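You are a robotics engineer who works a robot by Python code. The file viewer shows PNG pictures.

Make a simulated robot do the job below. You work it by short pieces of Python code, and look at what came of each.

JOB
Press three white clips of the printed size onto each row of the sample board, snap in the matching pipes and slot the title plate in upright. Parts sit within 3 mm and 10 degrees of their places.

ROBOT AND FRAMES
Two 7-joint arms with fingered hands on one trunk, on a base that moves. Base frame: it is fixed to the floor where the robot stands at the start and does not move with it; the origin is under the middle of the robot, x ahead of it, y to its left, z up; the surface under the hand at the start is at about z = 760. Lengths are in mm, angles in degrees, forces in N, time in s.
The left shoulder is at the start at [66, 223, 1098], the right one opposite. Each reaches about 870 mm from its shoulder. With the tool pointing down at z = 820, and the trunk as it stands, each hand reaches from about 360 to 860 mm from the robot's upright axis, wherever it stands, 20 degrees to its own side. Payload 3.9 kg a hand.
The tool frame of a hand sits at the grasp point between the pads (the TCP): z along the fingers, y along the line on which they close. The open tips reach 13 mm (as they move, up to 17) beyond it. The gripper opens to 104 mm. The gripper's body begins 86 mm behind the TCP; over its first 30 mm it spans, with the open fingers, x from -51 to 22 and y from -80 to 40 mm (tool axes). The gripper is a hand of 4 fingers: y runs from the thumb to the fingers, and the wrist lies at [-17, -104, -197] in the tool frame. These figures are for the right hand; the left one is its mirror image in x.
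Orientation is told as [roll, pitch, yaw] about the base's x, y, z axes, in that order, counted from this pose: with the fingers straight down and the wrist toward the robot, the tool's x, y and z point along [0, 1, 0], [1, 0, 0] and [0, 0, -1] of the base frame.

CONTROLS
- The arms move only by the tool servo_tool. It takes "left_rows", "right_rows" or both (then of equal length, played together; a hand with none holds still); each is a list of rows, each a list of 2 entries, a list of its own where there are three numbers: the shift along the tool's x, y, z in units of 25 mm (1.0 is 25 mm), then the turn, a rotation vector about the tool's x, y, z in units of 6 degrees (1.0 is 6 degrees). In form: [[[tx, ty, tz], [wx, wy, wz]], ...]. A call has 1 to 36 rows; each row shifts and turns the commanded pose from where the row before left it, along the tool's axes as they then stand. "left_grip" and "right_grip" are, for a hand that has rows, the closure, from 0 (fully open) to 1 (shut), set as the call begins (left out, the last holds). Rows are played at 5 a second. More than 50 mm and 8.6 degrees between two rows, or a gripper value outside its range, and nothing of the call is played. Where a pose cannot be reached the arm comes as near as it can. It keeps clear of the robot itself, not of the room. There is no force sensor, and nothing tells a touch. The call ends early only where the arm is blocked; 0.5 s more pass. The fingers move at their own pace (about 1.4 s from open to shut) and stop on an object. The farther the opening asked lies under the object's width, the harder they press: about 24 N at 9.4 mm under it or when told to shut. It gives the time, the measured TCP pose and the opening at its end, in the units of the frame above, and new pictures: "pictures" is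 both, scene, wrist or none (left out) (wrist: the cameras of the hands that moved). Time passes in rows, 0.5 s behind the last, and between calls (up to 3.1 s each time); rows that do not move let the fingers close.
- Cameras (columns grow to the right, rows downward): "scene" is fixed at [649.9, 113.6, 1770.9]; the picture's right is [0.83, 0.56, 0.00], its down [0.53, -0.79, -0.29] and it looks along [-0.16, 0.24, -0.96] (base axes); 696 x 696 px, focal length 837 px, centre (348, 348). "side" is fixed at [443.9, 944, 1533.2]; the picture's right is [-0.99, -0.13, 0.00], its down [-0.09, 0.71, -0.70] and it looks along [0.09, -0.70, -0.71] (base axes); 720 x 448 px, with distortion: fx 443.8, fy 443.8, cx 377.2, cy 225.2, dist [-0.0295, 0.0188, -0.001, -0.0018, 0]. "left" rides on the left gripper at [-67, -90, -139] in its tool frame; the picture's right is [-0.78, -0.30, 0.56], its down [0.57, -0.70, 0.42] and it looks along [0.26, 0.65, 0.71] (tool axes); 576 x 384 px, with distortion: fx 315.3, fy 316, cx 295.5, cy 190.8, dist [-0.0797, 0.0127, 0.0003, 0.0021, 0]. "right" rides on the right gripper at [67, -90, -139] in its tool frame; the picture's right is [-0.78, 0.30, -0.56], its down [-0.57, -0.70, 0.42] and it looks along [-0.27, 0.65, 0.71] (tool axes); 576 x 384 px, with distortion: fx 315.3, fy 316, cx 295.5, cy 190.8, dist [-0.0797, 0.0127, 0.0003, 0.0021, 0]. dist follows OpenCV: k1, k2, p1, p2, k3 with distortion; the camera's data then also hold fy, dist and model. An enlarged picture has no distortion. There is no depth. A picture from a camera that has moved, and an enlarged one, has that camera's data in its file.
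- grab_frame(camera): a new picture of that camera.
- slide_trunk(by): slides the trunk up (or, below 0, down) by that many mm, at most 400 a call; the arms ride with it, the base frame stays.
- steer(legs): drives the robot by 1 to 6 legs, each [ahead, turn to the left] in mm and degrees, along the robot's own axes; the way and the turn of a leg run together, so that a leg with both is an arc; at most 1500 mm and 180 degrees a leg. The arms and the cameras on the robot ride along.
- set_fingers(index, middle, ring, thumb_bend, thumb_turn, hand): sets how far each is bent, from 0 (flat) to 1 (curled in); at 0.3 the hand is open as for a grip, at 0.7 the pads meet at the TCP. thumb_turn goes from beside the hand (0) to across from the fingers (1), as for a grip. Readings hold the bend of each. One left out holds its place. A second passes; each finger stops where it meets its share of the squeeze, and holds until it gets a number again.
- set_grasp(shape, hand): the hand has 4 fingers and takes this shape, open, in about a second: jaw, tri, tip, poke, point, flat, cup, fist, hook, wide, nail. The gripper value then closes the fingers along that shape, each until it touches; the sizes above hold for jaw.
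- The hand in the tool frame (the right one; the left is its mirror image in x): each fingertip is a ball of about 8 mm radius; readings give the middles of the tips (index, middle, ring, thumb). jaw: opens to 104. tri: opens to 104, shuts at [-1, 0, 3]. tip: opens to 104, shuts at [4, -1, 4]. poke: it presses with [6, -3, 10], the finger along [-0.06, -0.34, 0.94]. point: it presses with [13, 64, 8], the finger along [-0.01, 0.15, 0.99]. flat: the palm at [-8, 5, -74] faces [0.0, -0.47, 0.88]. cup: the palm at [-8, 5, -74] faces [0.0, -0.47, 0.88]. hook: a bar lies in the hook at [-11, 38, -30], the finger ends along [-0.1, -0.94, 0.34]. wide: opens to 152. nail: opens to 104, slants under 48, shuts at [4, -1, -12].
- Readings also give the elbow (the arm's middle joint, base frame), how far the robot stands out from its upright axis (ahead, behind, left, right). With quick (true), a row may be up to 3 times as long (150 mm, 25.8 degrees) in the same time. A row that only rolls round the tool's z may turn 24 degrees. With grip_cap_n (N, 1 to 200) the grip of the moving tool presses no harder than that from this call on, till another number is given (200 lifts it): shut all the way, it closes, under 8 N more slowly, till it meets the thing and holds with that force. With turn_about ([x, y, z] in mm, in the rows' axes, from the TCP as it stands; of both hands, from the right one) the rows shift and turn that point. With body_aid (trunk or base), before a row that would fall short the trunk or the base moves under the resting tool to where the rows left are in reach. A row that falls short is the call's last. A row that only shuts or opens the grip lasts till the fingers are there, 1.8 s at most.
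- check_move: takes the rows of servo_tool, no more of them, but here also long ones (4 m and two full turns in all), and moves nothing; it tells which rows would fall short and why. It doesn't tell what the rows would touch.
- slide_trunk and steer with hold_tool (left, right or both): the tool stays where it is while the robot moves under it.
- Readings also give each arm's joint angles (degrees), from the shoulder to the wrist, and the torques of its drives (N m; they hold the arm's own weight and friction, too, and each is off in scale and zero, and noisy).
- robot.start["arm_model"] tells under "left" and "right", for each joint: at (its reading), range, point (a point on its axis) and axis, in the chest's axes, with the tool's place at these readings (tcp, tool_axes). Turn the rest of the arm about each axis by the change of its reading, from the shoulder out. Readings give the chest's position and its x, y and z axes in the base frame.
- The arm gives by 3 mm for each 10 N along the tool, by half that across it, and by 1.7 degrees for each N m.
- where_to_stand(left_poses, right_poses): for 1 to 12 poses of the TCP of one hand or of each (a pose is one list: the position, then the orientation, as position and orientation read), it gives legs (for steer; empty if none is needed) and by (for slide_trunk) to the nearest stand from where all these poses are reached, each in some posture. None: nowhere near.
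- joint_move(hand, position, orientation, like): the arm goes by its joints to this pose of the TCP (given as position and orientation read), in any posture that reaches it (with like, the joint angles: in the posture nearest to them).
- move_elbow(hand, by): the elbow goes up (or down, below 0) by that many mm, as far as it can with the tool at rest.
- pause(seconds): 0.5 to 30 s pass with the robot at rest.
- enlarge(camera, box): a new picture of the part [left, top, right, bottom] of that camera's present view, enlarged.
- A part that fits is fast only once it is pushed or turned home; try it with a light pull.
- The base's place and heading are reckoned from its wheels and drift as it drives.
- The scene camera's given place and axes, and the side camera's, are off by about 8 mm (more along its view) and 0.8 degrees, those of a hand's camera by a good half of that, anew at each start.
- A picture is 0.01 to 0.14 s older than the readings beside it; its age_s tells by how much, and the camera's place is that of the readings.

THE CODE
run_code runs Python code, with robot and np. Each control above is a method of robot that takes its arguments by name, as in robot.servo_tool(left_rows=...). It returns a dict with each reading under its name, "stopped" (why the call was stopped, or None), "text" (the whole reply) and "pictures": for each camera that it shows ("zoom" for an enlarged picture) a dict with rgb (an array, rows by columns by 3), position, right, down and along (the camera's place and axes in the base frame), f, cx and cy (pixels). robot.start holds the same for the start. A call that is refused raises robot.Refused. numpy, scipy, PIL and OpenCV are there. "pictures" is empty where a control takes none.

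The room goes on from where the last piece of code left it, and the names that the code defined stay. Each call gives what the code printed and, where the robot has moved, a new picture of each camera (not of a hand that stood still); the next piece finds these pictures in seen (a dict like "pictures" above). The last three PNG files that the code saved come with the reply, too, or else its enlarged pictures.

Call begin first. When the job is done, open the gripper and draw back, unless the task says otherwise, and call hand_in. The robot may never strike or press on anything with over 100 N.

Request:
begin()

```text
The code runs in /workdir/runs/start0.
time: 0.0
left_position: [353.5, 496.1, 1037.6]
left_orientation: [0.0, 0.0, 0.0]
left_gripper_width: 103.4
left_shape: jaw
left_bend: [0.3, 0.3, 0.3, 0.3, 0.98]
left_fingertips: [[-11.6, 59.5, 3.4], [10.8, 59.7, 4.4], [34.5, 60.4, 0.2], [0.1, -59.7, 0.6]]
left_joint angles: [-12.4, 55.6, 58.5, 131.4, 78.4, -106.9, 9.1]
left_joint torques: [3.19, 9.28, 7.78, 1.38, -0.7, 0.72, 0.14]
left_elbow: [33.1, 477.0, 960.3]
right_position: [609.3, 21.1, 1105.5]
right_orientation: [0.0, 0.0, 0.0]
right_gripper_width: 103.7
right_shape: jaw
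right_bend: [0.3, 0.3, 0.3, 0.3, 0.98]
right_fingertips: [[12.2, 58.8, 3.2], [-10.7, 60.2, 4.4], [-35.7, 59.1, 0.1], [-0.3, -59.2, 0.8]]
right_joint angles: [102.7, 43.0, -64.9, 76.1, -105.7, 87.0, -125.4]
right_joint torques: [16.74, 6.84, 9.78, -1.3, 0.0, -0.42, -0.28]
right_elbow: [356.0, -291.7, 1219.7]
trunk travel left (down, up): [-550.0, 390.0]
robot x, y, heading: [-1.9, -2.7, -0.1]
stands out: [686.0, 235.0, 552.0, 362.0]
chest position: [-0.6, -1.3, 1096.7]
chest axes: [[1.0, 0.0, -0.0001], [0.0, 1.0, -0.0002], [0.0001, 0.0002, 1.0]]
at 0 s; pictures: scene, right, left, side
```

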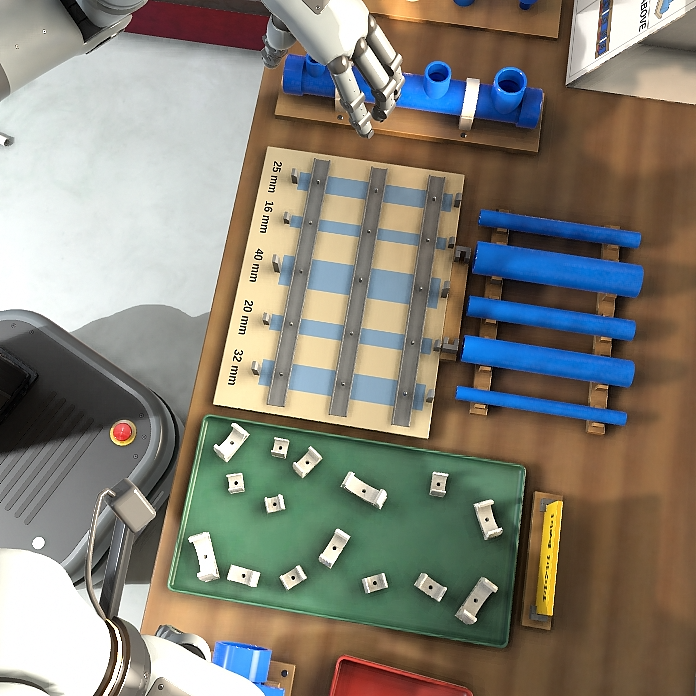

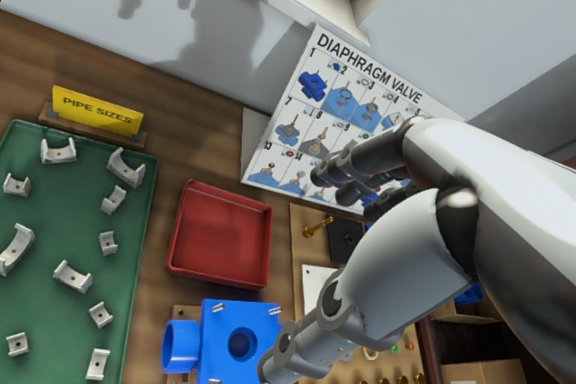

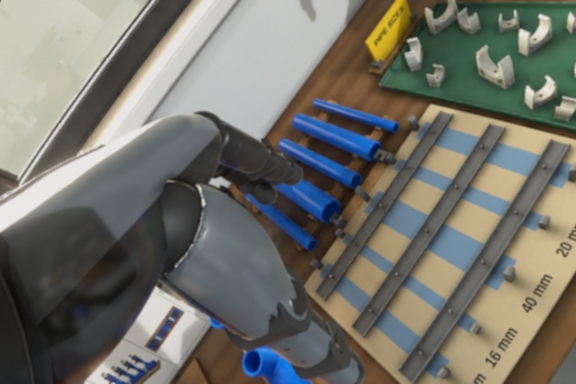

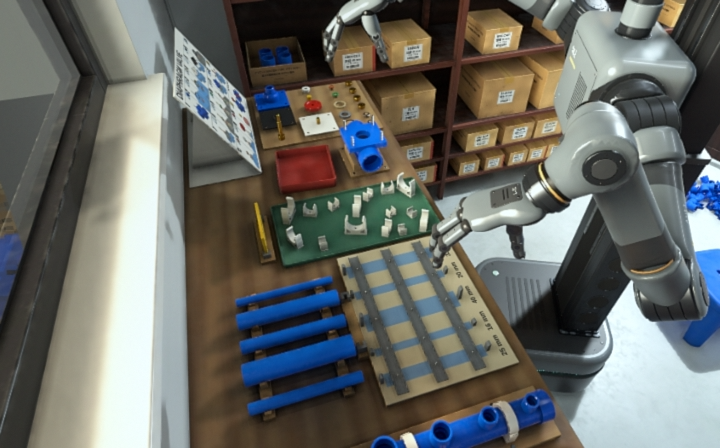

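```python
import numpy as np, cv2, json
from PIL import Image
print(robot.start.keys())
print(json.dumps(robot.start['arm_model'], default=lambda o: np.array(o).tolist()))
for k,v in robot.start['pictures'].items():
    print(k, {kk:(vv if kk!='rgb' else vv.shape) for kk,vv in v.items()})
def save(p,name):
    Image.fromarray(p['rgb']).save(name)
z1=robot.enlarge(camera='scene', box=[200,130,500,450])
save(z1['pictures']['zoom'],'a.png')
z2=robot.enlarge(camera='scene', box=[160,390,380,620])
save(z2['pictures']['zoom'],'b.png')
z3=robot.enlarge(camera='scene', box=[340,440,580,670])
save(z3['pictures']['zoom'],'c.png')
print({kk:(vv if kk!='rgb' else vv.shape) for kk,vv in z1['pictures']['zoom'].items()})
print(z1['text'])
```

```text
dict_keys(['stopped', 'text', 'time', 'left_position', 'left_orientation', 'left_gripper_width', 'left_shape', 'left_bend', 'left_fingertips', 'left_joint angles', 'left_joint torques', 'left_elbow', 'right_position', 'right_orientation', 'right_gripper_width', 'right_shape', 'right_bend', 'right_fingertips', 'right_joint angles', 'right_joint torques', 'right_elbow', 'trunk travel left (down, up)', 'robot x, y, heading', 'stands out', 'chest position', 'chest axes', 'pictures', 'arm_model'])
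{"left": {"at": [-12.44, 55.59, 58.52, 131.35, 78.45, -106.86, 9.14], "range": [[-66.0, 170.0], [-23.0, 147.0], [-147.0, 147.0], [2.0, 144.0], [-164.0, 164.0], [-115.0, 115.0], [-172.0, 172.0]], "point": [[69.8, 153.4, 0.1], [65.4, 222.7, 0.6], [50.8, 293.9, -46.9], [35.2, 475.2, -140.3], [107.0, 487.2, -53.7], [249.2, 512.7, 137.6], [282.3, 512.7, 93.7]], "axis": [[0.0, -0.9553, -0.2957], [0.9766, 0.0637, -0.2056], [0.1687, -0.8197, 0.5474], [0.763, -0.243, -0.599], [-0.5799, 0.1522, -0.8003], [-0.1271, -0.9873, -0.0957], [-0.6019, 0.0, 0.7985]], "slides": [false, false, false, false, false, false, false], "tcp": [353.7, 495.9, -58.9], "tool_axes": [[0.0001, 1.0, 0.0001], [1.0, -0.0001, 0.0001], [0.0001, 0.0001, -1.0]]}, "right": {"at": [102.7, 42.98, -64.86, 76.1, -105.71, 87.04, -125.42], "range": [[-66.0, 170.0], [-23.0, 147.0], [-147.0, 147.0], [2.0, 144.0], [-164.0, 164.0], [-115.0, 115.0], [-172.0, 172.0]], "point": [[69.8, -153.7, 0.1], [89.9, -215.8, 24.0], [166.1, -246.8, 51.5], [352.5, -291.5, 122.9], [429.6, -219.7, 163.9], [503.9, 4.6, 205.0], [537.0, 4.6, 161.1]], "axis": [[0.0, -0.9554, 0.2954], [0.2199, -0.2882, -0.932], [0.8783, -0.3572, 0.3177], [-0.3794, -0.1166, 0.9179], [0.4933, 0.8138, 0.3073], [-0.6508, 0.5797, -0.4904], [0.6019, 0.0002, -0.7986]], "slides": [false, false, false, false, false, false, false], "tcp": [608.4, 21.4, 8.4], "tool_axes": [[0.0, 1.0, 0.0002], [1.0, 0.0, 0.0001], [0.0001, 0.0002, -1.0]]}}
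scene {'position': array([ 649.9,  113.6, 1770.9]), 'right': array([0.8304, 0.5572, 0.    ]), 'down': array([ 0.533 , -0.7944, -0.2912]), 'along': array([-0.1622,  0.2418, -0.9567]), 'f': 837.1, 'cx': 348.0, 'cy': 348.0, 'age_s': 0.048, 'rgb': (696, 696, 3)}
right {'position': array([ 520.6,   90.3, 1245.3]), 'right': array([ 0.2953, -0.7766,  0.5565]), 'down': array([-0.702 , -0.5716, -0.425 ]), 'along': array([ 0.648 , -0.2651, -0.7139]), 'f': 315.3, 'cx': 295.5, 'cy': 190.8, 'fy': 316.0, 'dist': array([-0.0797,  0.0127,  0.0003,  0.0021,  0.    ]), 'model': 'radial', 'age_s': 0.034, 'rgb': (384, 576, 3)}
left {'position': array([ 264.5,  429.7, 1176.3]), 'right': array([-0.2963, -0.7754, -0.5577]), 'down': array([-0.7018,  0.5728, -0.4236]), 'along': array([ 0.6478,  0.2659, -0.7139]), 'f': 315.3, 'cx': 295.5, 'cy': 190.8, 'fy': 316.0, 'dist': array([-0.0797,  0.0127,  0.0003,  0.0021,  0.    ]), 'model': 'radial', 'age_s': 0.02, 'rgb': (384, 576, 3)}
side {'position': array([ 443.9,  944. , 1533.2]), 'right': array([-0.9917, -0.1284,  0.    ]), 'down': array([-0.0915,  0.7066, -0.7017]), 'along': array([ 0.0901, -0.6959, -0.7125]), 'f': 443.8, 'cx': 377.2, 'cy': 225.2, 'fy': 443.8, 'dist': array([-0.0295,  0.0188, -0.001 , -0.0018,  0.    ]), 'model': 'radial', 'age_s': 0.042, 'rgb': (448, 720, 3)}
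{'position': array([ 649.9,  113.6, 1770.9]), 'right': array([0.8304, 0.5572, 0.    ]), 'down': array([ 0.533 , -0.7944, -0.2912]), 'along': array([-0.1622,  0.2418, -0.9567]), 'f': 1820.7, 'cx': 343.6, 'cy': 474.1, 'age_s': 0.048, 'rgb': (696, 696, 3)}
2.18 times; it has an f, cx and cy of its own
at 0 s; pictures: a.png, b.png, c.png
```

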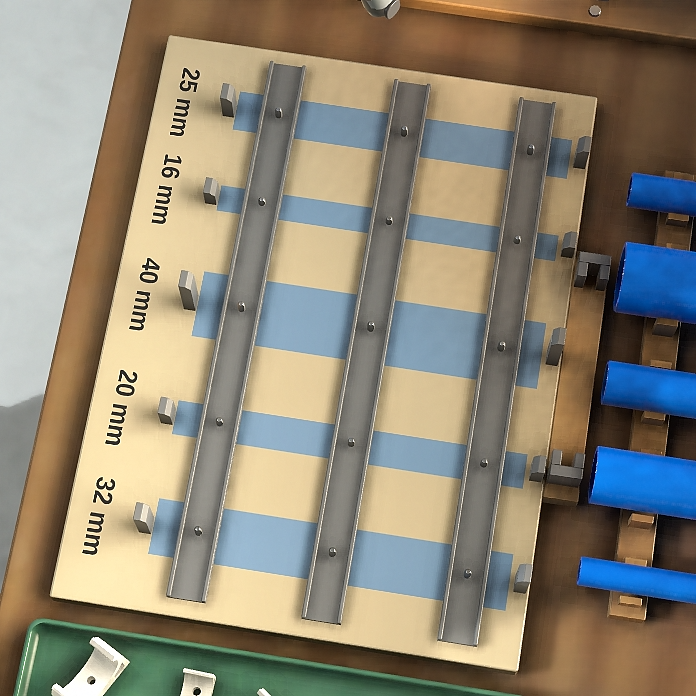

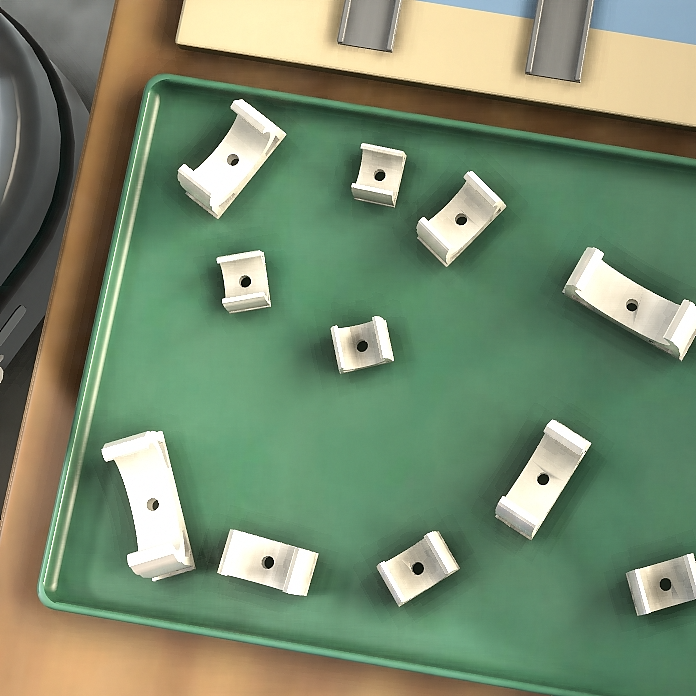

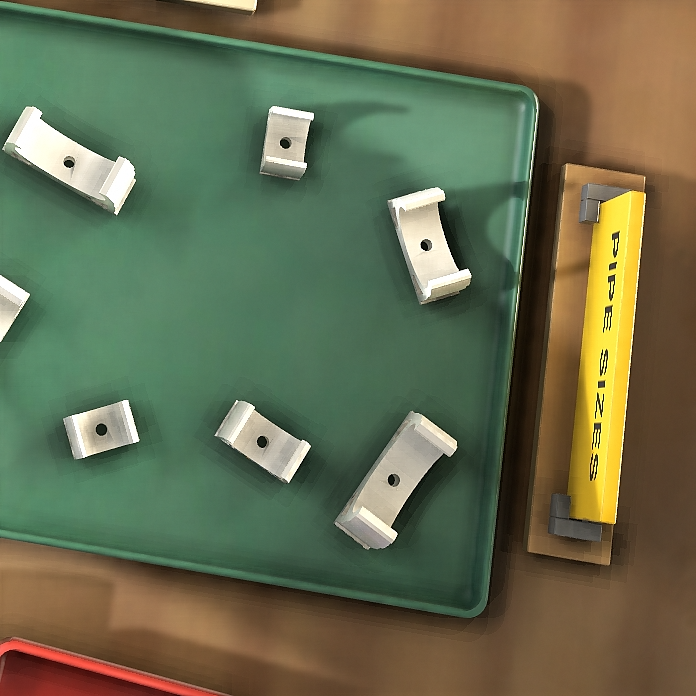

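```python
from scipy.spatial.transform import Rotation as Rot
np.set_printoptions(precision=2, suppress=True, linewidth=160)
def ray(p,u,v):
    f=p['f']; fy=p.get('fy',f)
    if 'dist' in p and p['dist'] is not None:
        K=np.array([[f,0,p['cx']],[0,fy,p['cy']],[0,0,1.]])
        xy=cv2.undistortPoints(np.array([[[u,v]]],float),K,np.array(p['dist'],float))[0,0]
    else:
        xy=np.array([(u-p['cx'])/f,(v-p['cy'])/fy])
    d=xy[0]*np.array(p['right'])+xy[1]*np.array(p['down'])+np.array(p['along'])
    return np.array(p['position'],float), d/np.linalg.norm(d)
def onz(p,u,v,z):
    o,d=ray(p,u,v); return o+d*(z-o[2])/d[2]
def proj(p,X):
    X=np.atleast_2d(np.array(X,float))-np.array(p['position'])
    x=X@np.array(p['right']); y=X@np.array(p['down']); z=X@np.array(p['along'])
    x=x/z;y=y/z
    if 'dist' in p and p['dist'] is not None:
        k1,k2,p1,p2,k3=p['dist']; r2=x*x+y*y
        rad=1+k1*r2+k2*r2*r2+k3*r2**3
        x,y=x*rad+2*p1*x*y+p2*(r2+2*x*x), y*rad+p1*(r2+2*y*y)+2*p2*x*y
    out=np.stack([p['f']*x+p['cx'],p.get('fy',p['f'])*y+p['cy']],1)
    return out[0] if len(out)==1 else out
def tri(obs):
    A=np.zeros((3,3));b=np.zeros(3);R=[]
    for p,u,v in obs:
        o,d=ray(p,u,v);M=np.eye(3)-np.outer(d,d);A+=M;b+=M@o;R.append((o,M))
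    X=np.linalg.solve(A,b)
    return X,[float(np.linalg.norm(M@(X-o))) for o,M in R]
def zoom(cam,box,name=None):
    p=robot.enlarge(camera=cam,box=[int(round(b)) for b in box])['pictures']['zoom']
    if name: save(p,name)
    return p
S0=robot.start['pictures']['scene'];D0=robot.start['pictures']['side']
Z1=z1['pictures']['zoom'];Z2=z2['pictures']['zoom'];Z3=z3['pictures']['zoom']
s1=zoom('side',[320,230,530,410],'a.png')
s2=zoom('side',[240,160,440,280],'b.png')
s3=zoom('side',[220,260,400,430],'c.png')
print(s1['rgb'].shape)
```

```text
(450, 720, 3)
at 0 s; pictures: a.png, b.png, c.png
```

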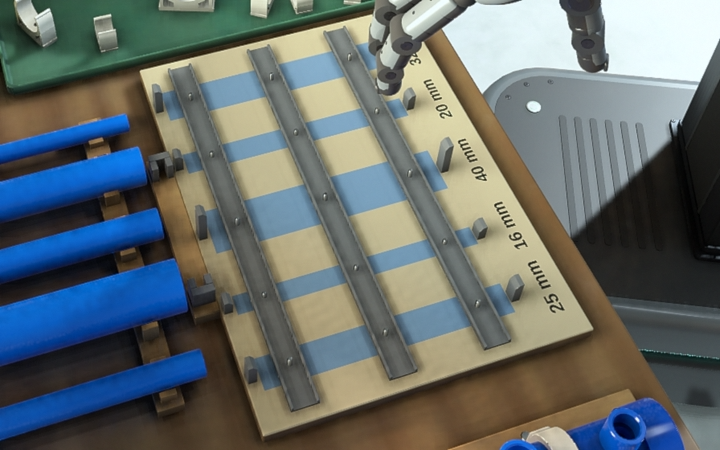

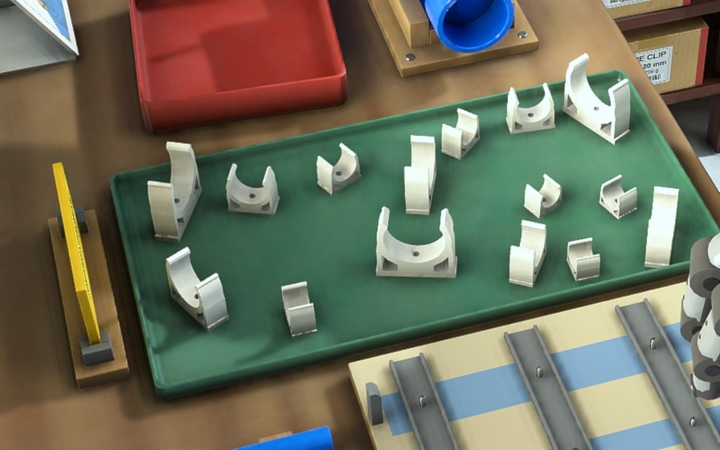

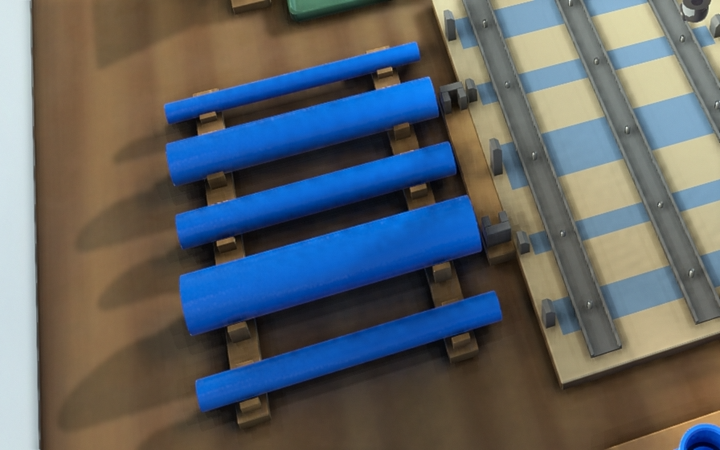

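```python
for a,b in [((518,669),(140,69)),((597,97),(265,437)),((170,36),(594,331))]:
    print(tri([(Z1,*a),(s1,*b)]))
pegZ1={25:[(279,113),(404,131),(530,150)],16:[(262,202),(389,221),(517,240)],40:[(241,307),(371,326),(502,347)],20:[(219,422),(351,442),(484,463)],32:[(197,531),(333,552),(467,574)]}
pegS1={25:[(476,303),(385,332),(290,361)],16:[(445,240),(356,268),(264,295)],40:[(410,173),(326,197),(239,221)],20:[(377,111),(296,132),(212,154)],32:[(349,57),(271,76),(191,97)]}
for k in pegZ1:
    for a,b in zip(pegZ1[k],pegS1[k]):
        print(k,tri([(Z1,*a),(s1,*b)]))
print('clips')
for a,b in [((Z2,632,305),(416,254)),((Z2,268,562),(530,118)),((Z2,153,504),(595,111)),((Z3,262,441),(252,198)),((Z3,101,429),(339,175))]:
    print(tri([a,(s2,*b)]))
```

```text
(array([619.45, 322.94, 781.16]), [4.942310268495844, 4.942310268495711])
(array([472.2 , 641.16, 791.53]), [6.234742473516684, 6.234742473516793])
(array([239.89, 533.16, 791.53]), [1.6042921908177425, 1.604292190817724])
25 (array([325.52, 524.8 , 796.8 ]), [2.065202785290884, 2.0652027852907966])
25 (array([392.27, 556.33, 796.23]), [3.5098228558108726, 3.509822855810908])
25 (array([459.47, 587.13, 795.94]), [5.081538945483253, 5.081538945483452])
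16 (array([348.3 , 472.51, 793.54]), [2.8248952414588535, 2.824895241458891])
16 (array([415.75, 504.51, 791.5 ]), [3.677739816743377, 3.6777398167432978])
16 (array([483.48, 535.84, 791.18]), [4.864731082959252, 4.864731082959116])
40 (array([375.74, 411.76, 791.34]), [2.4424552610495542, 2.442455261049672])
40 (array([443.21, 443.65, 790.98]), [3.9291749343313866, 3.9291749343312623])
40 (array([511.08, 474.54, 790.33]), [5.750818237149652, 5.750818237149767])
20 (array([404.62, 348.09, 787.4 ]), [2.2923766627142226, 2.292376662714109])
20 (array([472.62, 379.71, 787.57]), [3.4659311044095955, 3.4659311044095564])
20 (array([540.85, 411.02, 787.03]), [4.66302914626305, 4.6630291462632085])
32 (array([431.57, 288.78, 786.36]), [1.7922193953176349, 1.7922193953176435])
32 (array([500.15, 320.69, 786.9 ]), [3.3494708890559024, 3.34947088905588])
32 (array([567.87, 351.81, 785.  ]), [4.423348391296281, 4.423348391296466])
clips
(array([591.72, 227.58, 782.22]), [3.6949116394388404, 3.6949116394388843])
(array([531.87,  71.04, 772.15]), [1.5853036609091173, 1.5853036609094382])
(array([484.59,  64.37, 778.49]), [0.7299056348911053, 0.7299056348910467])
(array([714.78, 179.5 , 772.53]), [4.0865117918444565, 4.0865117918443365])
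(array([659.77, 148.04, 771.53]), [3.7123180782255925, 3.712318078225648])
at 0 s; pictures: none, as the robot has not moved
```

```python
import time
R0=np.array([[0,1,0],[1,0,0],[0,0,-1.]]).T
def o2R(o): return Rot.from_euler('xyz',o,degrees=True).as_matrix()@R0
def R2o(R): return Rot.from_matrix(R@R0.T).as_euler('xyz',degrees=True)
def Ryaw(y): return o2R([0,0,y])
last=dict(robot.start)
def meas(h,r=None):
    r=r or last
    return np.array(r[h+'_position'],float), o2R(r[h+'_orientation'])
def mkrows(p0,Ra,p1,Rb,step=30,rstep=7,n=None):
    p0=np.array(p0,float);p1=np.array(p1,float)
    rv=Rot.from_matrix(Ra.T@Rb).as_rotvec()
    if n is None: n=int(max(1,np.ceil(np.linalg.norm(p1-p0)/step),np.ceil(np.degrees(np.linalg.norm(rv))/rstep)))
    rows=[];R=Ra.copy()
    for i in range(n):
        rows.append([list(map(float,R.T@(p1-p0)/n/25)),list(map(float,np.degrees(rv)/n/6))])
        R=R@Rot.from_rotvec(rv/n).as_matrix()
    return rows
print('base front', onz(S0,178,420,200), onz(S0,122,432,220), 'table edge', onz(S0,140,630,760), onz(S0,263,70,760))
print('pipes', [onz(S0,*a,800) for a in [(560,228),(560,268),(552,318),(548,361),(542,405)]], 'plate',onz(S0,552,557,820))
p,R=meas('left')
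for tgt,yaw in [((325,525,800),-65),((568,352,800),-65),((460,587,800),-65),((620,650,800),-65),((715,460,800),-65),((760,170,790),-65),((485,64,790),-65),((485,64,790),20),((485,64,790),-150),((760,170,790),20),((760,170,790),-150)]:
    r=robot.check_move(left_rows=mkrows(p,R,tgt,Ryaw(yaw),n=12))
    print(tgt,yaw,r['text'])
```

```text
base front [193.88 210.11 200.  ] [126.22 131.93 220.  ] table edge [468.79 -43.83 760.  ] [152.05 641.44 760.  ]
pipes [array([619.87, 640.77, 800.  ]), array([646.94, 593.19, 800.  ]), array([671.51, 530.23, 800.  ]), array([694.82, 479.84, 800.  ]), array([716.06, 428.61, 800.  ])] plate [809.93 279.18 820.  ]
(325, 525, 800) -65 every row is in reach
left fingertips at the last pose, as now bent (base frame): [[339.0, 466.0, 798.0], [361.0, 475.0, 797.0], [382.0, 485.0, 801.0], [300.0, 579.0, 800.0]]
(568, 352, 800) -65 every row is in reach
left fingertips at the last pose, as now bent (base frame): [[582.0, 293.0, 798.0], [603.0, 302.0, 797.0], [625.0, 312.0, 801.0], [543.0, 406.0, 800.0]]
(460, 587, 800) -65 every row is in reach
left fingertips at the last pose, as now bent (base frame): [[475.0, 528.0, 798.0], [496.0, 537.0, 797.0], [518.0, 547.0, 801.0], [435.0, 641.0, 800.0]]
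(620, 650, 800) -65 left hand would fall short: row 10, 11, 12 (row 10: the arm is stretched; short by 24.0 mm and 4.0 degrees; no clear posture reaches the last pose from here; it does with the base 300.0 mm ahead and 0.0 to the left; with body_aid the robot looks for a place from which the rows are in reach)
left fingertips at the last pose, as now bent (base frame): [[634.0, 591.0, 798.0], [656.0, 600.0, 797.0], [677.0, 610.0, 801.0], [595.0, 704.0, 800.0]]
(715, 460, 800) -65 left hand would fall short: row 11, 12 (row 11: the arm is stretched; short by 19.0 mm and 3.0 degrees; no clear posture reaches the last pose from here; it does with the base 200.0 mm ahead and 0.0 to the left; with body_aid the robot looks for a place from which the rows are in reach)
left fingertips at the last pose, as now bent (base frame): [[729.0, 401.0, 798.0], [751.0, 410.0, 797.0], [772.0, 420.0, 801.0], [690.0, 514.0, 800.0]]
(760, 170, 790) -65 left hand would fall short: row 12 (row 12: the arm is stretched; short by 13.0 mm and 1.0 degrees; the last pose is in reach with the trunk moved by -100.0 mm; with body_aid the robot looks for a place from which the rows are in reach)
left fingertips at the last pose, as now bent (base frame): [[774.0, 111.0, 788.0], [796.0, 120.0, 787.0], [817.0, 130.0, 791.0], [735.0, 224.0, 790.0]]
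(485, 64, 790) -65 left hand would fall short: row 11, 12 (row 11: joint 1, 2 at its end (1 is at the shoulder); short by 5.0 mm and 1.0 degrees; another posture of the arm reaches the last pose; with body_aid the robot looks for a place from which the rows are in reach)
left fingertips at the last pose, as now bent (base frame): [[499.0, 5.0, 788.0], [520.0, 14.0, 787.0], [542.0, 24.0, 791.0], [460.0, 118.0, 790.0]]
(485, 64, 790) 20 left hand would fall short: row 3, 4, 5, 6, 7, 8, 9, 10, 11, 12 (row 3: joint 1, 4 at its end (1 is at the shoulder); short by 27.0 mm and 1.0 degrees; another posture of the arm reaches the last pose; with body_aid the robot looks for a place from which the rows are in reach)
left fingertips at the last pose, as now bent (base frame): [[545.0, 73.0, 788.0], [538.0, 95.0, 787.0], [530.0, 117.0, 791.0], [429.0, 43.0, 790.0]]
(485, 64, 790) -150 every row is in reach
left fingertips at the last pose, as now bent (base frame): [[428.0, 45.0, 788.0], [439.0, 24.0, 787.0], [451.0, 4.0, 791.0], [537.0, 94.0, 790.0]]
(760, 170, 790) 20 every row is in reach
left fingertips at the last pose, as now bent (base frame): [[820.0, 179.0, 788.0], [813.0, 201.0, 787.0], [805.0, 223.0, 791.0], [704.0, 149.0, 790.0]]
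(760, 170, 790) -150 left hand would fall short: row 10, 11, 12 (row 10: the arm is stretched; short by 43.0 mm and 11.0 degrees; no clear posture reaches the last pose from here; it does with the base 200.0 mm ahead and 0.0 to the left; with body_aid the robot looks for a place from which the rows are in reach)
left fingertips at the last pose, as now bent (base frame): [[703.0, 151.0, 788.0], [714.0, 130.0, 787.0], [726.0, 110.0, 791.0], [812.0, 200.0, 790.0]]
at 0 s; pictures: scene, side
```

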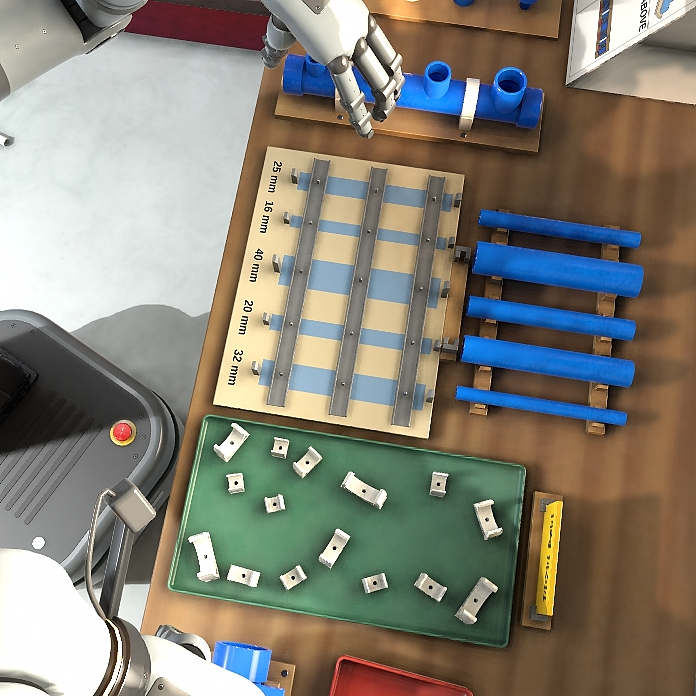

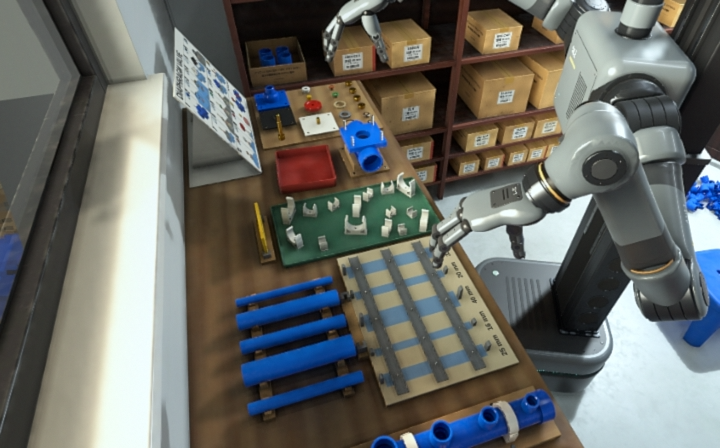

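```python
from scipy.optimize import least_squares
AM=robot.start['arm_model']
def fk(h,q,full=False):
    m=AM[h];R=np.eye(3);t=np.zeros(3);pts=[]
    for i in range(7):
        a=np.array(m['axis'][i]);a=a/np.linalg.norm(a);pt=np.array(m['point'][i])
        pts.append(R@pt+t)
        Ri=Rot.from_rotvec(a*np.radians(q[i]-m['at'][i])).as_matrix()
        t=R@(pt-Ri@pt)+t;R=R@Ri
    P=R@np.array(m['tcp'])+t;RR=R@np.array(m['tool_axes']).T
    return (P,RR,np.array(pts)) if full else (P,RR)
def ik(h,P,R,q0=None,w=0.02):
    rg=np.array(AM[h]['range']);q0=np.array(AM[h]['at'] if q0 is None else q0,float)
    def f(q):
        p,r=fk(h,q)
        return np.r_[p-P,np.degrees(Rot.from_matrix(r.T@R).as_rotvec())*3,w*(q-q0)*0.1]
    s=least_squares(f,np.clip(q0,rg[:,0]+3.1,rg[:,1]-3.1),bounds=(rg[:,0]+3,rg[:,1]-3),max_nfev=60)
    return s.x,np.linalg.norm(s.fun[:6])
for h in ('left','right'):
    P,RR,pts=fk(h,AM[h]['at'],True);print(h,pts, np.linalg.norm(pts[3]-pts[1]),np.linalg.norm(pts[5]-pts[3]))
L=[[325,525,800,0,0,-65],[568,352,800,0,0,-65],[432,289,800,0,0,-65],[460,587,800,0,0,-65],[620,641,800,0,0,-65],[716,429,800,0,0,-65],[760,170,790,0,0,-65],[485,64,790,0,0,-65],[810,279,830,0,0,-155]]
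print(robot.where_to_stand(left_poses=L)['text'])
```

```text
left [[  69.8  153.4    0.1]
 [  65.4  222.7    0.6]
 [  50.8  293.9  -46.9]
 [  35.2  475.2 -140.3]
 [ 107.   487.2  -53.7]
 [ 249.2  512.7  137.6]
 [ 282.3  512.7   93.7]] 290.72512791294804 352.7473033206632
right [[  69.8 -153.7    0.1]
 [  89.9 -215.8   24. ]
 [ 166.1 -246.8   51.5]
 [ 352.5 -291.5  122.9]
 [ 429.6 -219.7  163.9]
 [ 503.9    4.6  205. ]
 [ 537.     4.6  161.1]] 290.63802228889466 342.54573417282546
legs: [[0.0, 11.3], [382.4, 0.0], [0.0, -11.3]]
by: 100.0
at 0 s; pictures: scene, side
```

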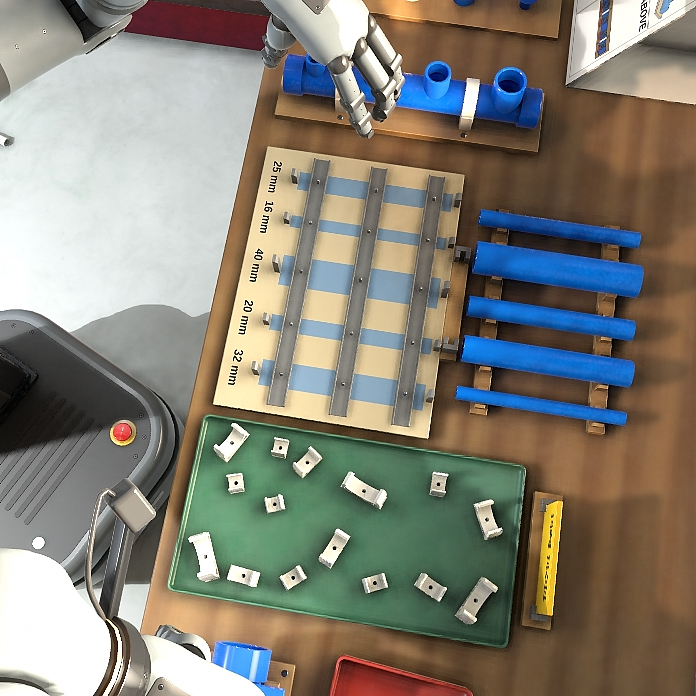

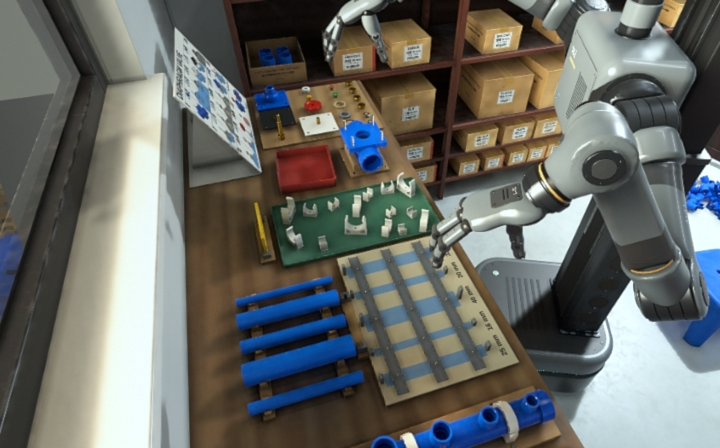

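```python
zoom('side',[400,200,700,448],'a.png');zoom('scene',[0,250,300,650],'b.png');zoom('side',[300,0,720,260],'c.png')
```

```text
at 0 s; pictures: a.png, b.png, c.png
```

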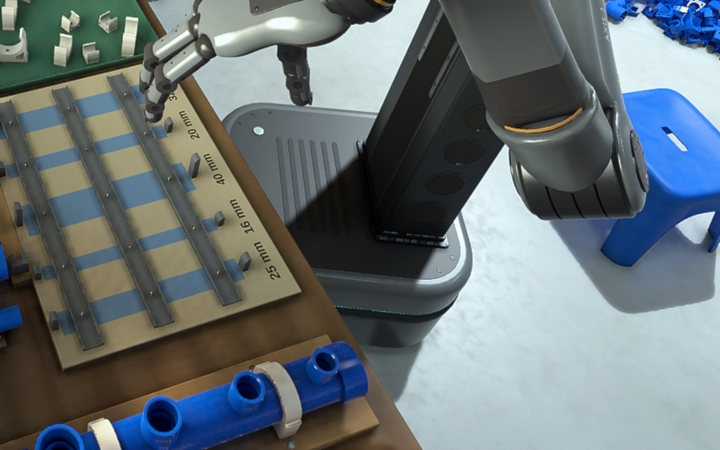

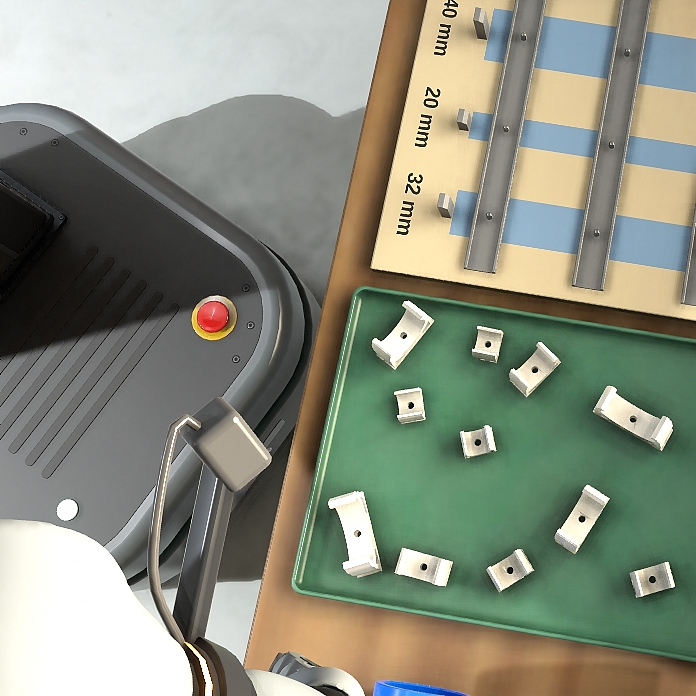

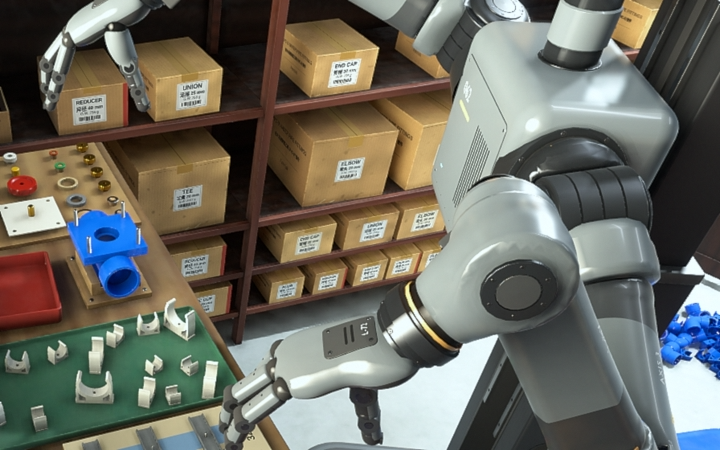

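```python
TH=25.2
def uv(X,th=None):
    th=np.radians(TH if th is None else th);X=np.array(X,float)
    return np.array([np.cos(th)*X[0]+np.sin(th)*X[1],-np.sin(th)*X[0]+np.cos(th)*X[1],X[2]])
clipsS0=[(231,442),(280,448),(307,461),(236,483),(275,504),(364,490),(439,484),(486,520),(205,556),(243,575),(292,578),(334,548),(375,582),(431,586),(477,601)]
print(np.array([uv(onz(S0,*c,772)) for c in clipsS0]).round())
print(np.array([uv(onz(S0,*a,800)) for a in [(560,228),(560,268),(552,318),(548,361),(542,405)]]).round(), uv(onz(S0,552,557,820)), uv(onz(S0,455,300,790)))
def test(h,u0,v0,dz,poses):
    out=[]
    for (u,v,z,yaw) in poses:
        P=np.array([u-u0,v-v0,z-1096.7-dz]);best=None
        for q0 in ([20,40,0,70,0,-50,0],[40,60,40,70,80,-60,40],[40,60,-40,70,-80,60,-100],[60,50,-30,70,80,-60,-60]):
            q0=np.array(q0,float)
            if h=='right': pass
            q,e=ik(h,P,Ryaw(yaw),q0)
            if best is None or e<best[1]-0.5: best=(q,e)
            if e<1: break
        out.append(round(best[1]))
    return out
posesL=[(517,338,800,-90),(667,338,800,-90),(517,79,800,-90),(667,79,800,-90),(830,320,800,-90),(830,85,800,-90),(460,-150,790,-90),(770,-160,790,-90),(770,-160,790,-20),(770,-160,790,-140),(852,-90,830,0),(715,200,830,0)]
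t=time.time()
for h,sg in (('left',1),('right',-1)):
  for u0,v0,dz in ([(140,0,0),(140,0,-80),(140,80,-80),(160,40,-80)] if h=='left' else [(140,150,0),(140,150,-80),(140,220,-80),(160,200,-80)]):
    print(h,u0,v0,dz,test(h,u0,v0,dz,[(a,b,c,d*sg) for a,b,c,d in posesL]),round(time.time()-t))
```

```text
[[ 469.  -12.  772.]
 [ 529.  -10.  772.]
 [ 563.  -21.  772.]
 [ 484.  -59.  772.]
 [ 534.  -77.  772.]
 [ 636.  -45.  772.]
 [ 723.  -24.  772.]
 [ 783.  -58.  772.]
 [ 465. -148.  772.]
 [ 512. -162.  772.]
 [ 569. -157.  772.]
 [ 611. -116.  772.]
 [ 664. -147.  772.]
 [ 728. -141.  772.]
 [ 782. -150.  772.]]
[[834. 316. 800.]
 [838. 261. 800.]
 [833. 194. 800.]
 [833. 138. 800.]
 [830.  83. 800.]] [851.72 -92.24 820.  ] [713.95 203.12 790.  ]
left 140 0 0 [0, 0, 0, 0, 11, 0, 0, 0, 0, 47, 0, 0] 2
left 140 0 -80 [0, 0, 0, 0, 5, 0, 0, 0, 0, 41, 0, 0] 4
left 140 80 -80 [0, 0, 0, 0, 0, 0, 0, 11, 0, 65, 0, 0] 7
left 160 40 -80 [0, 0, 0, 0, 0, 0, 0, 0, 0, 42, 0, 0] 9
right 140 150 0 [0, 0, 0, 0, 29, 0, 0, 0, 0, 10, 0, 0] 10
right 140 150 -80 [0, 0, 0, 0, 22, 0, 0, 0, 0, 5, 0, 0] 12
right 140 220 -80 [0, 0, 1, 0, 6, 0, 0, 0, 0, 17, 0, 0] 14
right 160 200 -80 [0, 0, 14, 0, 0, 0, 0, 0, 0, 2, 0, 0] 16
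at 0 s; pictures: none, as the robot has not moved
```

```python
last=robot.steer(legs=[[0,45],[80,0],[0,-19.8],[62,0]])
print(last['text'])
```

```text
time: 5.4
left_position: [194.6, 690.6, 1039.0]
left_orientation: [-0.1, -0.1, 27.3]
left_gripper_width: 103.4
left_shape: jaw
left_bend: [0.3, 0.3, 0.3, 0.3, 0.98]
left_fingertips: [[-11.6, 59.5, 3.4], [10.8, 59.7, 4.4], [34.5, 60.4, 0.2], [0.1, -59.7, 0.6]]
left_joint angles: [-12.4, 55.6, 58.5, 131.3, 78.5, -106.9, 9.2]
left_joint torques: [3.06, 8.65, 7.8, 1.73, -0.68, 0.75, 0.14]
left_elbow: [-76.2, 527.7, 958.4]
right_position: [637.7, 385.1, 1106.9]
right_orientation: [0.0, -0.1, 27.3]
right_gripper_width: 103.7
right_shape: jaw
right_bend: [0.3, 0.3, 0.3, 0.3, 0.98]
right_fingertips: [[12.2, 58.8, 3.2], [-10.7, 60.2, 4.4], [-34.5, 59.8, -0.2], [-0.3, -59.2, 0.8]]
right_joint angles: [102.7, 43.0, -64.9, 76.1, -105.7, 87.0, -125.4]
right_joint torques: [16.52, 6.98, 9.69, -1.21, -0.07, -0.43, -0.25]
right_elbow: [556.4, -10.7, 1219.8]
trunk travel left (down, up): [-550.0, 390.0]
robot x, y, heading: [110.4, 86.9, 27.2]
stands out: [684.0, 244.0, 552.0, 362.0]
chest position: [107.0, 87.2, 1096.6]
chest axes: [[0.8885, 0.4589, 0.0015], [-0.4589, 0.8885, -0.0001], [-0.0014, -0.0006, 1.0]]
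at 5 s; pictures: scene, right, left, side
```

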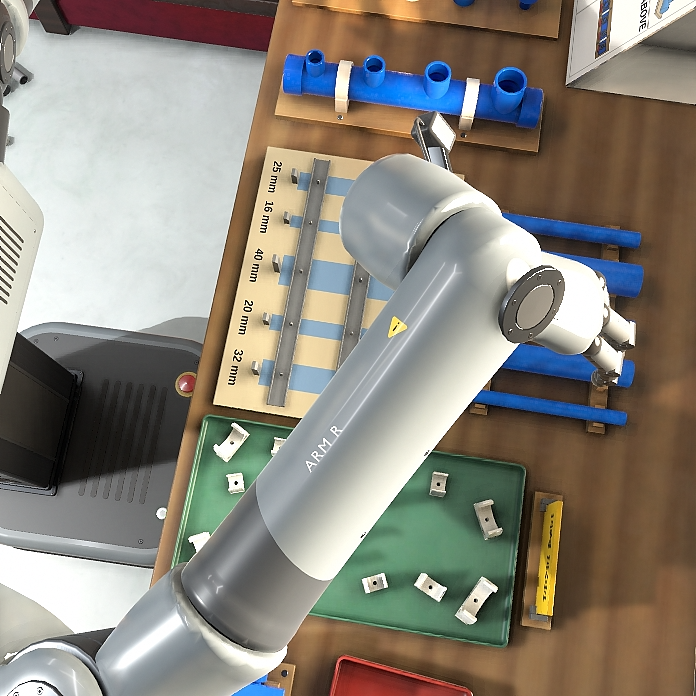

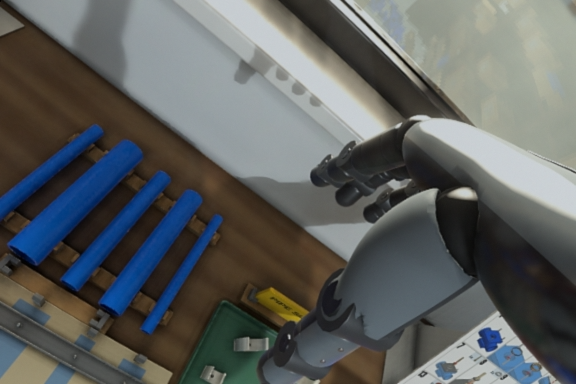

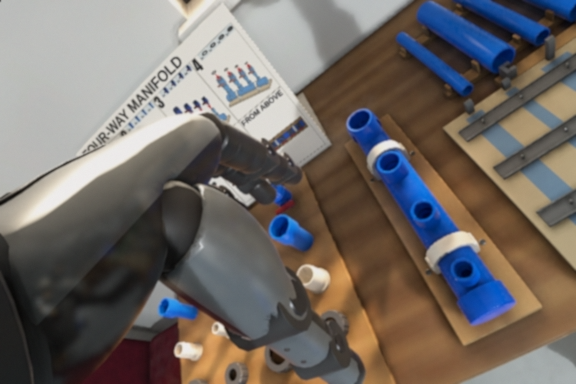

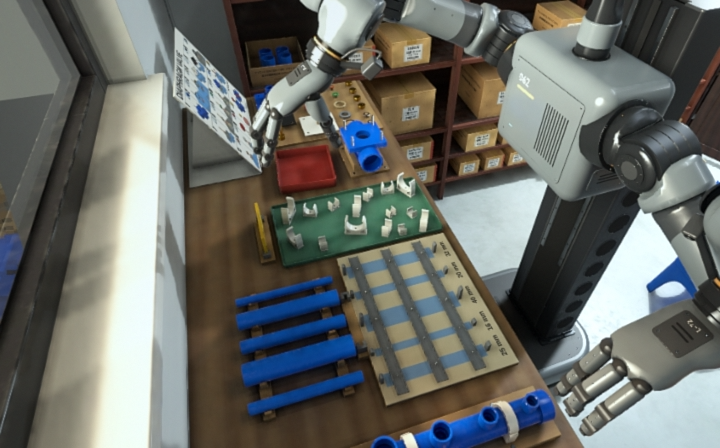

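```python
RW=Rot.from_euler('z',-TH,degrees=True).as_matrix()   # base -> work
def wcam(p):
    q=dict(p)
    for k in ('position','right','down','along'): q[k]=RW@np.array(p[k],float)
    return q
def wm(h,r=None):
    p,R=meas(h,r); return RW@p,RW@R
cmd={h:wm(h) for h in ('left','right')}
def upd(r):
    global last
    if 'left_position' in r: last=r
    if r.get('stopped'): print('STOPPED:',r['stopped'])
    return r
def show(h):
    p,R=wm(h);pc,Rc=cmd[h]
    print(h,'t',last['time'],'pos',p.round(1),'ori',R2o(R).round(1),'meas-cmd',(p-pc).round(1),np.degrees(Rot.from_matrix(R@Rc.T).as_rotvec()).round(1),'w',last[h+'_gripper_width'],'q',np.round(last[h+'_joint angles']).astype(int).tolist())
def move(h,p=None,R=None,step=30,rstep=7,n=None,grip=None,cap=None,hold=0,check=True,quiet=False,**kw):
    p0,Ra=cmd[h]
    p=p0.copy() if p is None else np.array(p,float)
    R=Ra if R is None else (Ryaw(R) if np.isscalar(R) else np.array(R))
    rows=mkrows(p0,Ra,p,R,step,rstep,n)+[[[0,0,0],[0,0,0]]]*hold
    assert len(rows)<=36,len(rows)
    if check and (np.linalg.norm(p-p0)>25 or len(rows)>6):
        t=robot.check_move(**{h+'_rows':rows})['text']
        if 'every row is in reach' not in t:
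            raise RuntimeError(t.split('\n')[0])
    a={h+'_rows':rows}
    if grip is not None: a[h+'_grip']=float(grip)
    if cap is not None: a['grip_cap_n']=float(cap)
    r=upd(robot.servo_tool(**a,**kw))
    cmd[h]=(p,R)
    if not quiet: show(h)
    if r.get('stopped'): raise RuntimeError('stopped '+str(r['stopped']))
    return r
def jmove(h,p,R,like=None):
    R=Ryaw(R) if np.isscalar(R) else np.array(R)
    a=dict(hand=h,position=list(map(float,RW.T@np.array(p,float))),orientation=list(map(float,R2o(RW.T@R))))
    if like is not None: a['like']=list(map(float,like))
    r=upd(robot.joint_move(**a));cmd[h]=(np.array(p,float),R);show(h);return r
show('left');show('right')
r=move('right',(600,-60,1050),20)
print(r['text'])
r=upd(robot.set_grasp(shape='flat',hand='right'));print(r['text'])
```

```text
left t 5.4 pos [ 470.1  542.  1039. ] ori [-0.1 -0.1  2.1] meas-cmd [0. 0. 0.] [0. 0. 0.] w 103.4 q [-12, 56, 58, 131, 78, -107, 9]
right t 5.4 pos [ 741.    76.9 1106.9] ori [ 0.  -0.1  2.1] meas-cmd [0. 0. 0.] [0. 0. 0.] w 103.7 q [103, 43, -65, 76, -106, 87, -125]
right t 7.8 pos [ 602.1  -63.  1050.3] ori [-0.   0.1 20. ] meas-cmd [ 2.1 -3.   0.3] [-0.   0.1  0. ] w 103.7 q [83, 85, -54, 122, -91, 74, -137]
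time: 7.8
left_position: [196.9, 690.1, 1037.4]
left_orientation: [-0.1, 0.0, 27.3]
left_gripper_width: 103.4
left_shape: jaw
left_bend: [0.3, 0.3, 0.3, 0.3, 0.98]
left_fingertips: [[-11.6, 59.5, 3.4], [10.8, 59.7, 4.4], [34.5, 60.4, 0.2], [0.1, -59.7, 0.6]]
left_joint angles: [-12.4, 55.6, 58.5, 131.3, 78.5, -106.9, 9.2]
left_joint torques: [2.72, 8.88, 7.77, 1.62, -0.68, 0.66, 0.18]
left_elbow: [-76.5, 524.1, 960.9]
right_position: [571.6, 199.3, 1050.3]
right_orientation: [0.0, 0.1, 45.2]
right_gripper_width: 103.7
right_shape: jaw
right_bend: [0.3, 0.3, 0.3, 0.3, 0.98]
right_fingertips: [[12.2, 58.8, 3.2], [-10.7, 60.2, 4.4], [-34.5, 59.8, -0.2], [-0.3, -59.2, 0.8]]
right_joint angles: [82.6, 85.1, -53.7, 121.8, -90.9, 73.9, -137.4]
right_joint torques: [10.3, 5.28, 9.23, -2.52, 0.23, -0.51, -0.33]
right_elbow: [518.5, -224.9, 1189.5]
right joints allow a turn about the tool's z of: [330.0, -20.0]
trunk travel left (down, up): [-550.0, 390.0]
robot x, y, heading: [110.3, 86.9, 27.2]
stands out: [543.0, 244.0, 552.0, 532.0]
chest position: [108.1, 88.4, 1097.1]
chest axes: [[0.8885, 0.4589, -0.0002], [-0.4589, 0.8885, -0.0001], [0.0001, 0.0002, 1.0]]
time: 8.7
left_position: [196.9, 690.0, 1037.4]
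left_orientation: [-0.1, 0.0, 27.3]
left_gripper_width: 103.4
left_shape: jaw
left_bend: [0.3, 0.3, 0.3, 0.3, 0.98]
left_fingertips: [[-11.6, 59.5, 3.4], [10.8, 59.7, 4.4], [34.5, 60.4, 0.2], [0.1, -59.7, 0.6]]
left_joint angles: [-12.4, 55.6, 58.5, 131.3, 78.5, -106.9, 9.2]
left_joint torques: [2.78, 8.88, 8.27, 1.79, -0.65, 0.73, 0.16]
left_elbow: [-77.2, 526.1, 959.0]
right_position: [571.6, 199.3, 1050.3]
right_orientation: [-0.1, 0.2, 45.0]
right_gripper_width: 0.0
right_shape: flat
right_bend: [0.0, 0.03, 0.03, 0.74, 0.07]
right_fingertips: [[15.7, 94.1, -21.9], [-10.9, 100.9, -13.9], [-38.2, 94.6, -20.4], [49.6, 50.7, -44.1]]
right_joint angles: [82.6, 85.0, -53.7, 121.8, -90.9, 73.9, -137.4]
right_joint torques: [10.68, 5.64, 9.23, -2.66, 0.09, -0.64, -0.26]
right_elbow: [518.5, -224.9, 1189.5]
trunk travel left (down, up): [-550.0, 390.0]
robot x, y, heading: [110.3, 86.9, 27.2]
stands out: [576.0, 244.0, 552.0, 532.0]
chest position: [108.1, 88.3, 1097.1]
chest axes: [[0.8885, 0.4588, -0.0001], [-0.4588, 0.8885, -0.0001], [0.0001, 0.0001, 1.0]]
at 9 s; pictures: scene, right, side
```

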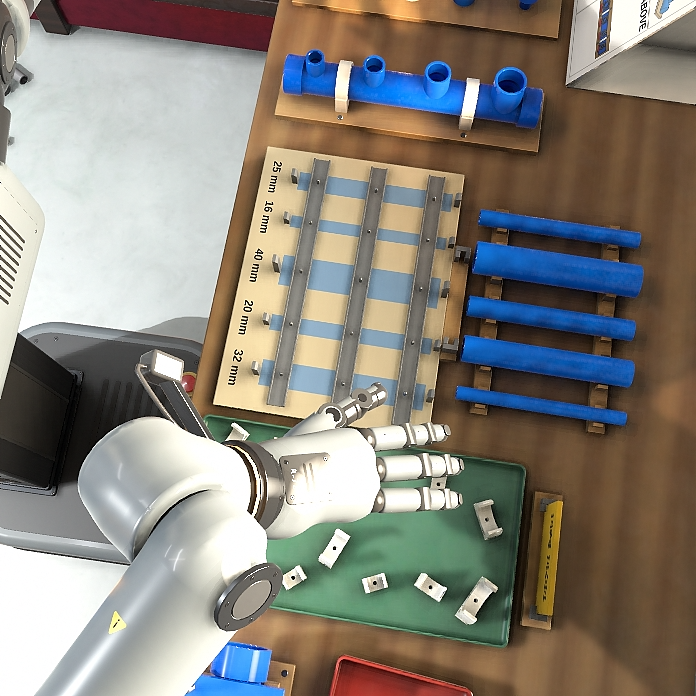

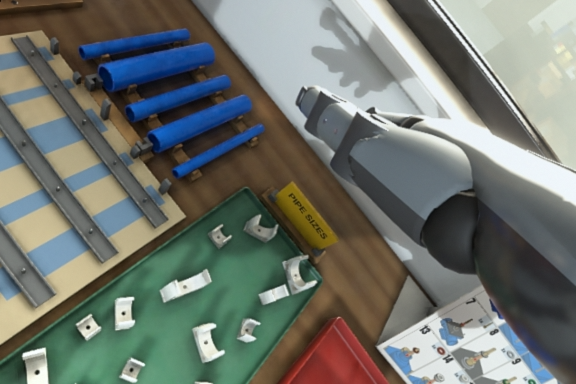

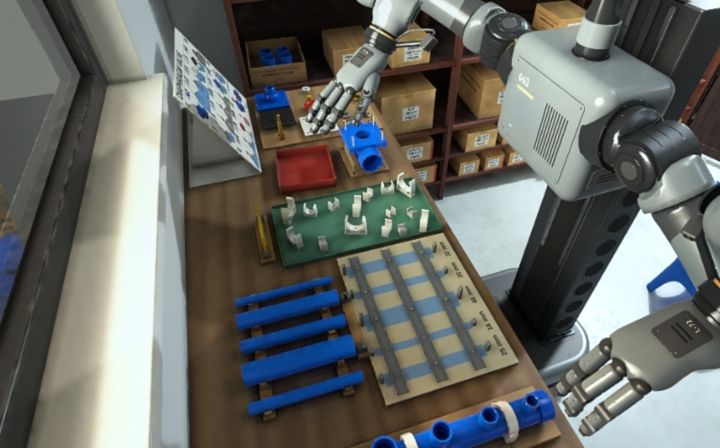

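```python
r=upd(robot.set_grasp(shape='fist',hand='right'))
cmd['right']=wm('right');cmd['left']=wm('left')
move('right',(560,-260,1050),60)
r=upd(robot.set_grasp(shape='tip',hand='left'))
cmd['left']=wm('left')
r=move('left',(590,215,930),-90,grip=0.5)
print(r['text'])
```

```text
Traceback (most recent call last):
  File "code10", line 4, in <module>
    move('right',(560,-260,1050),60)
    ~~~~^^^^^^^^^^^^^^^^^^^^^^^^^^^^
  File "code9", line 27, in move
    raise RuntimeError(t.split('\n')[0])
RuntimeError: right hand would fall short: row 4, 5, 6, 7 (row 4: joint 7 at its end (1 is at the shoulder); short by 28.0 mm and 6.0 degrees; another posture of the arm reaches the last pose; with body_aid the robot looks for a place from which the rows are in reach)
at 10 s; pictures: scene, side
```

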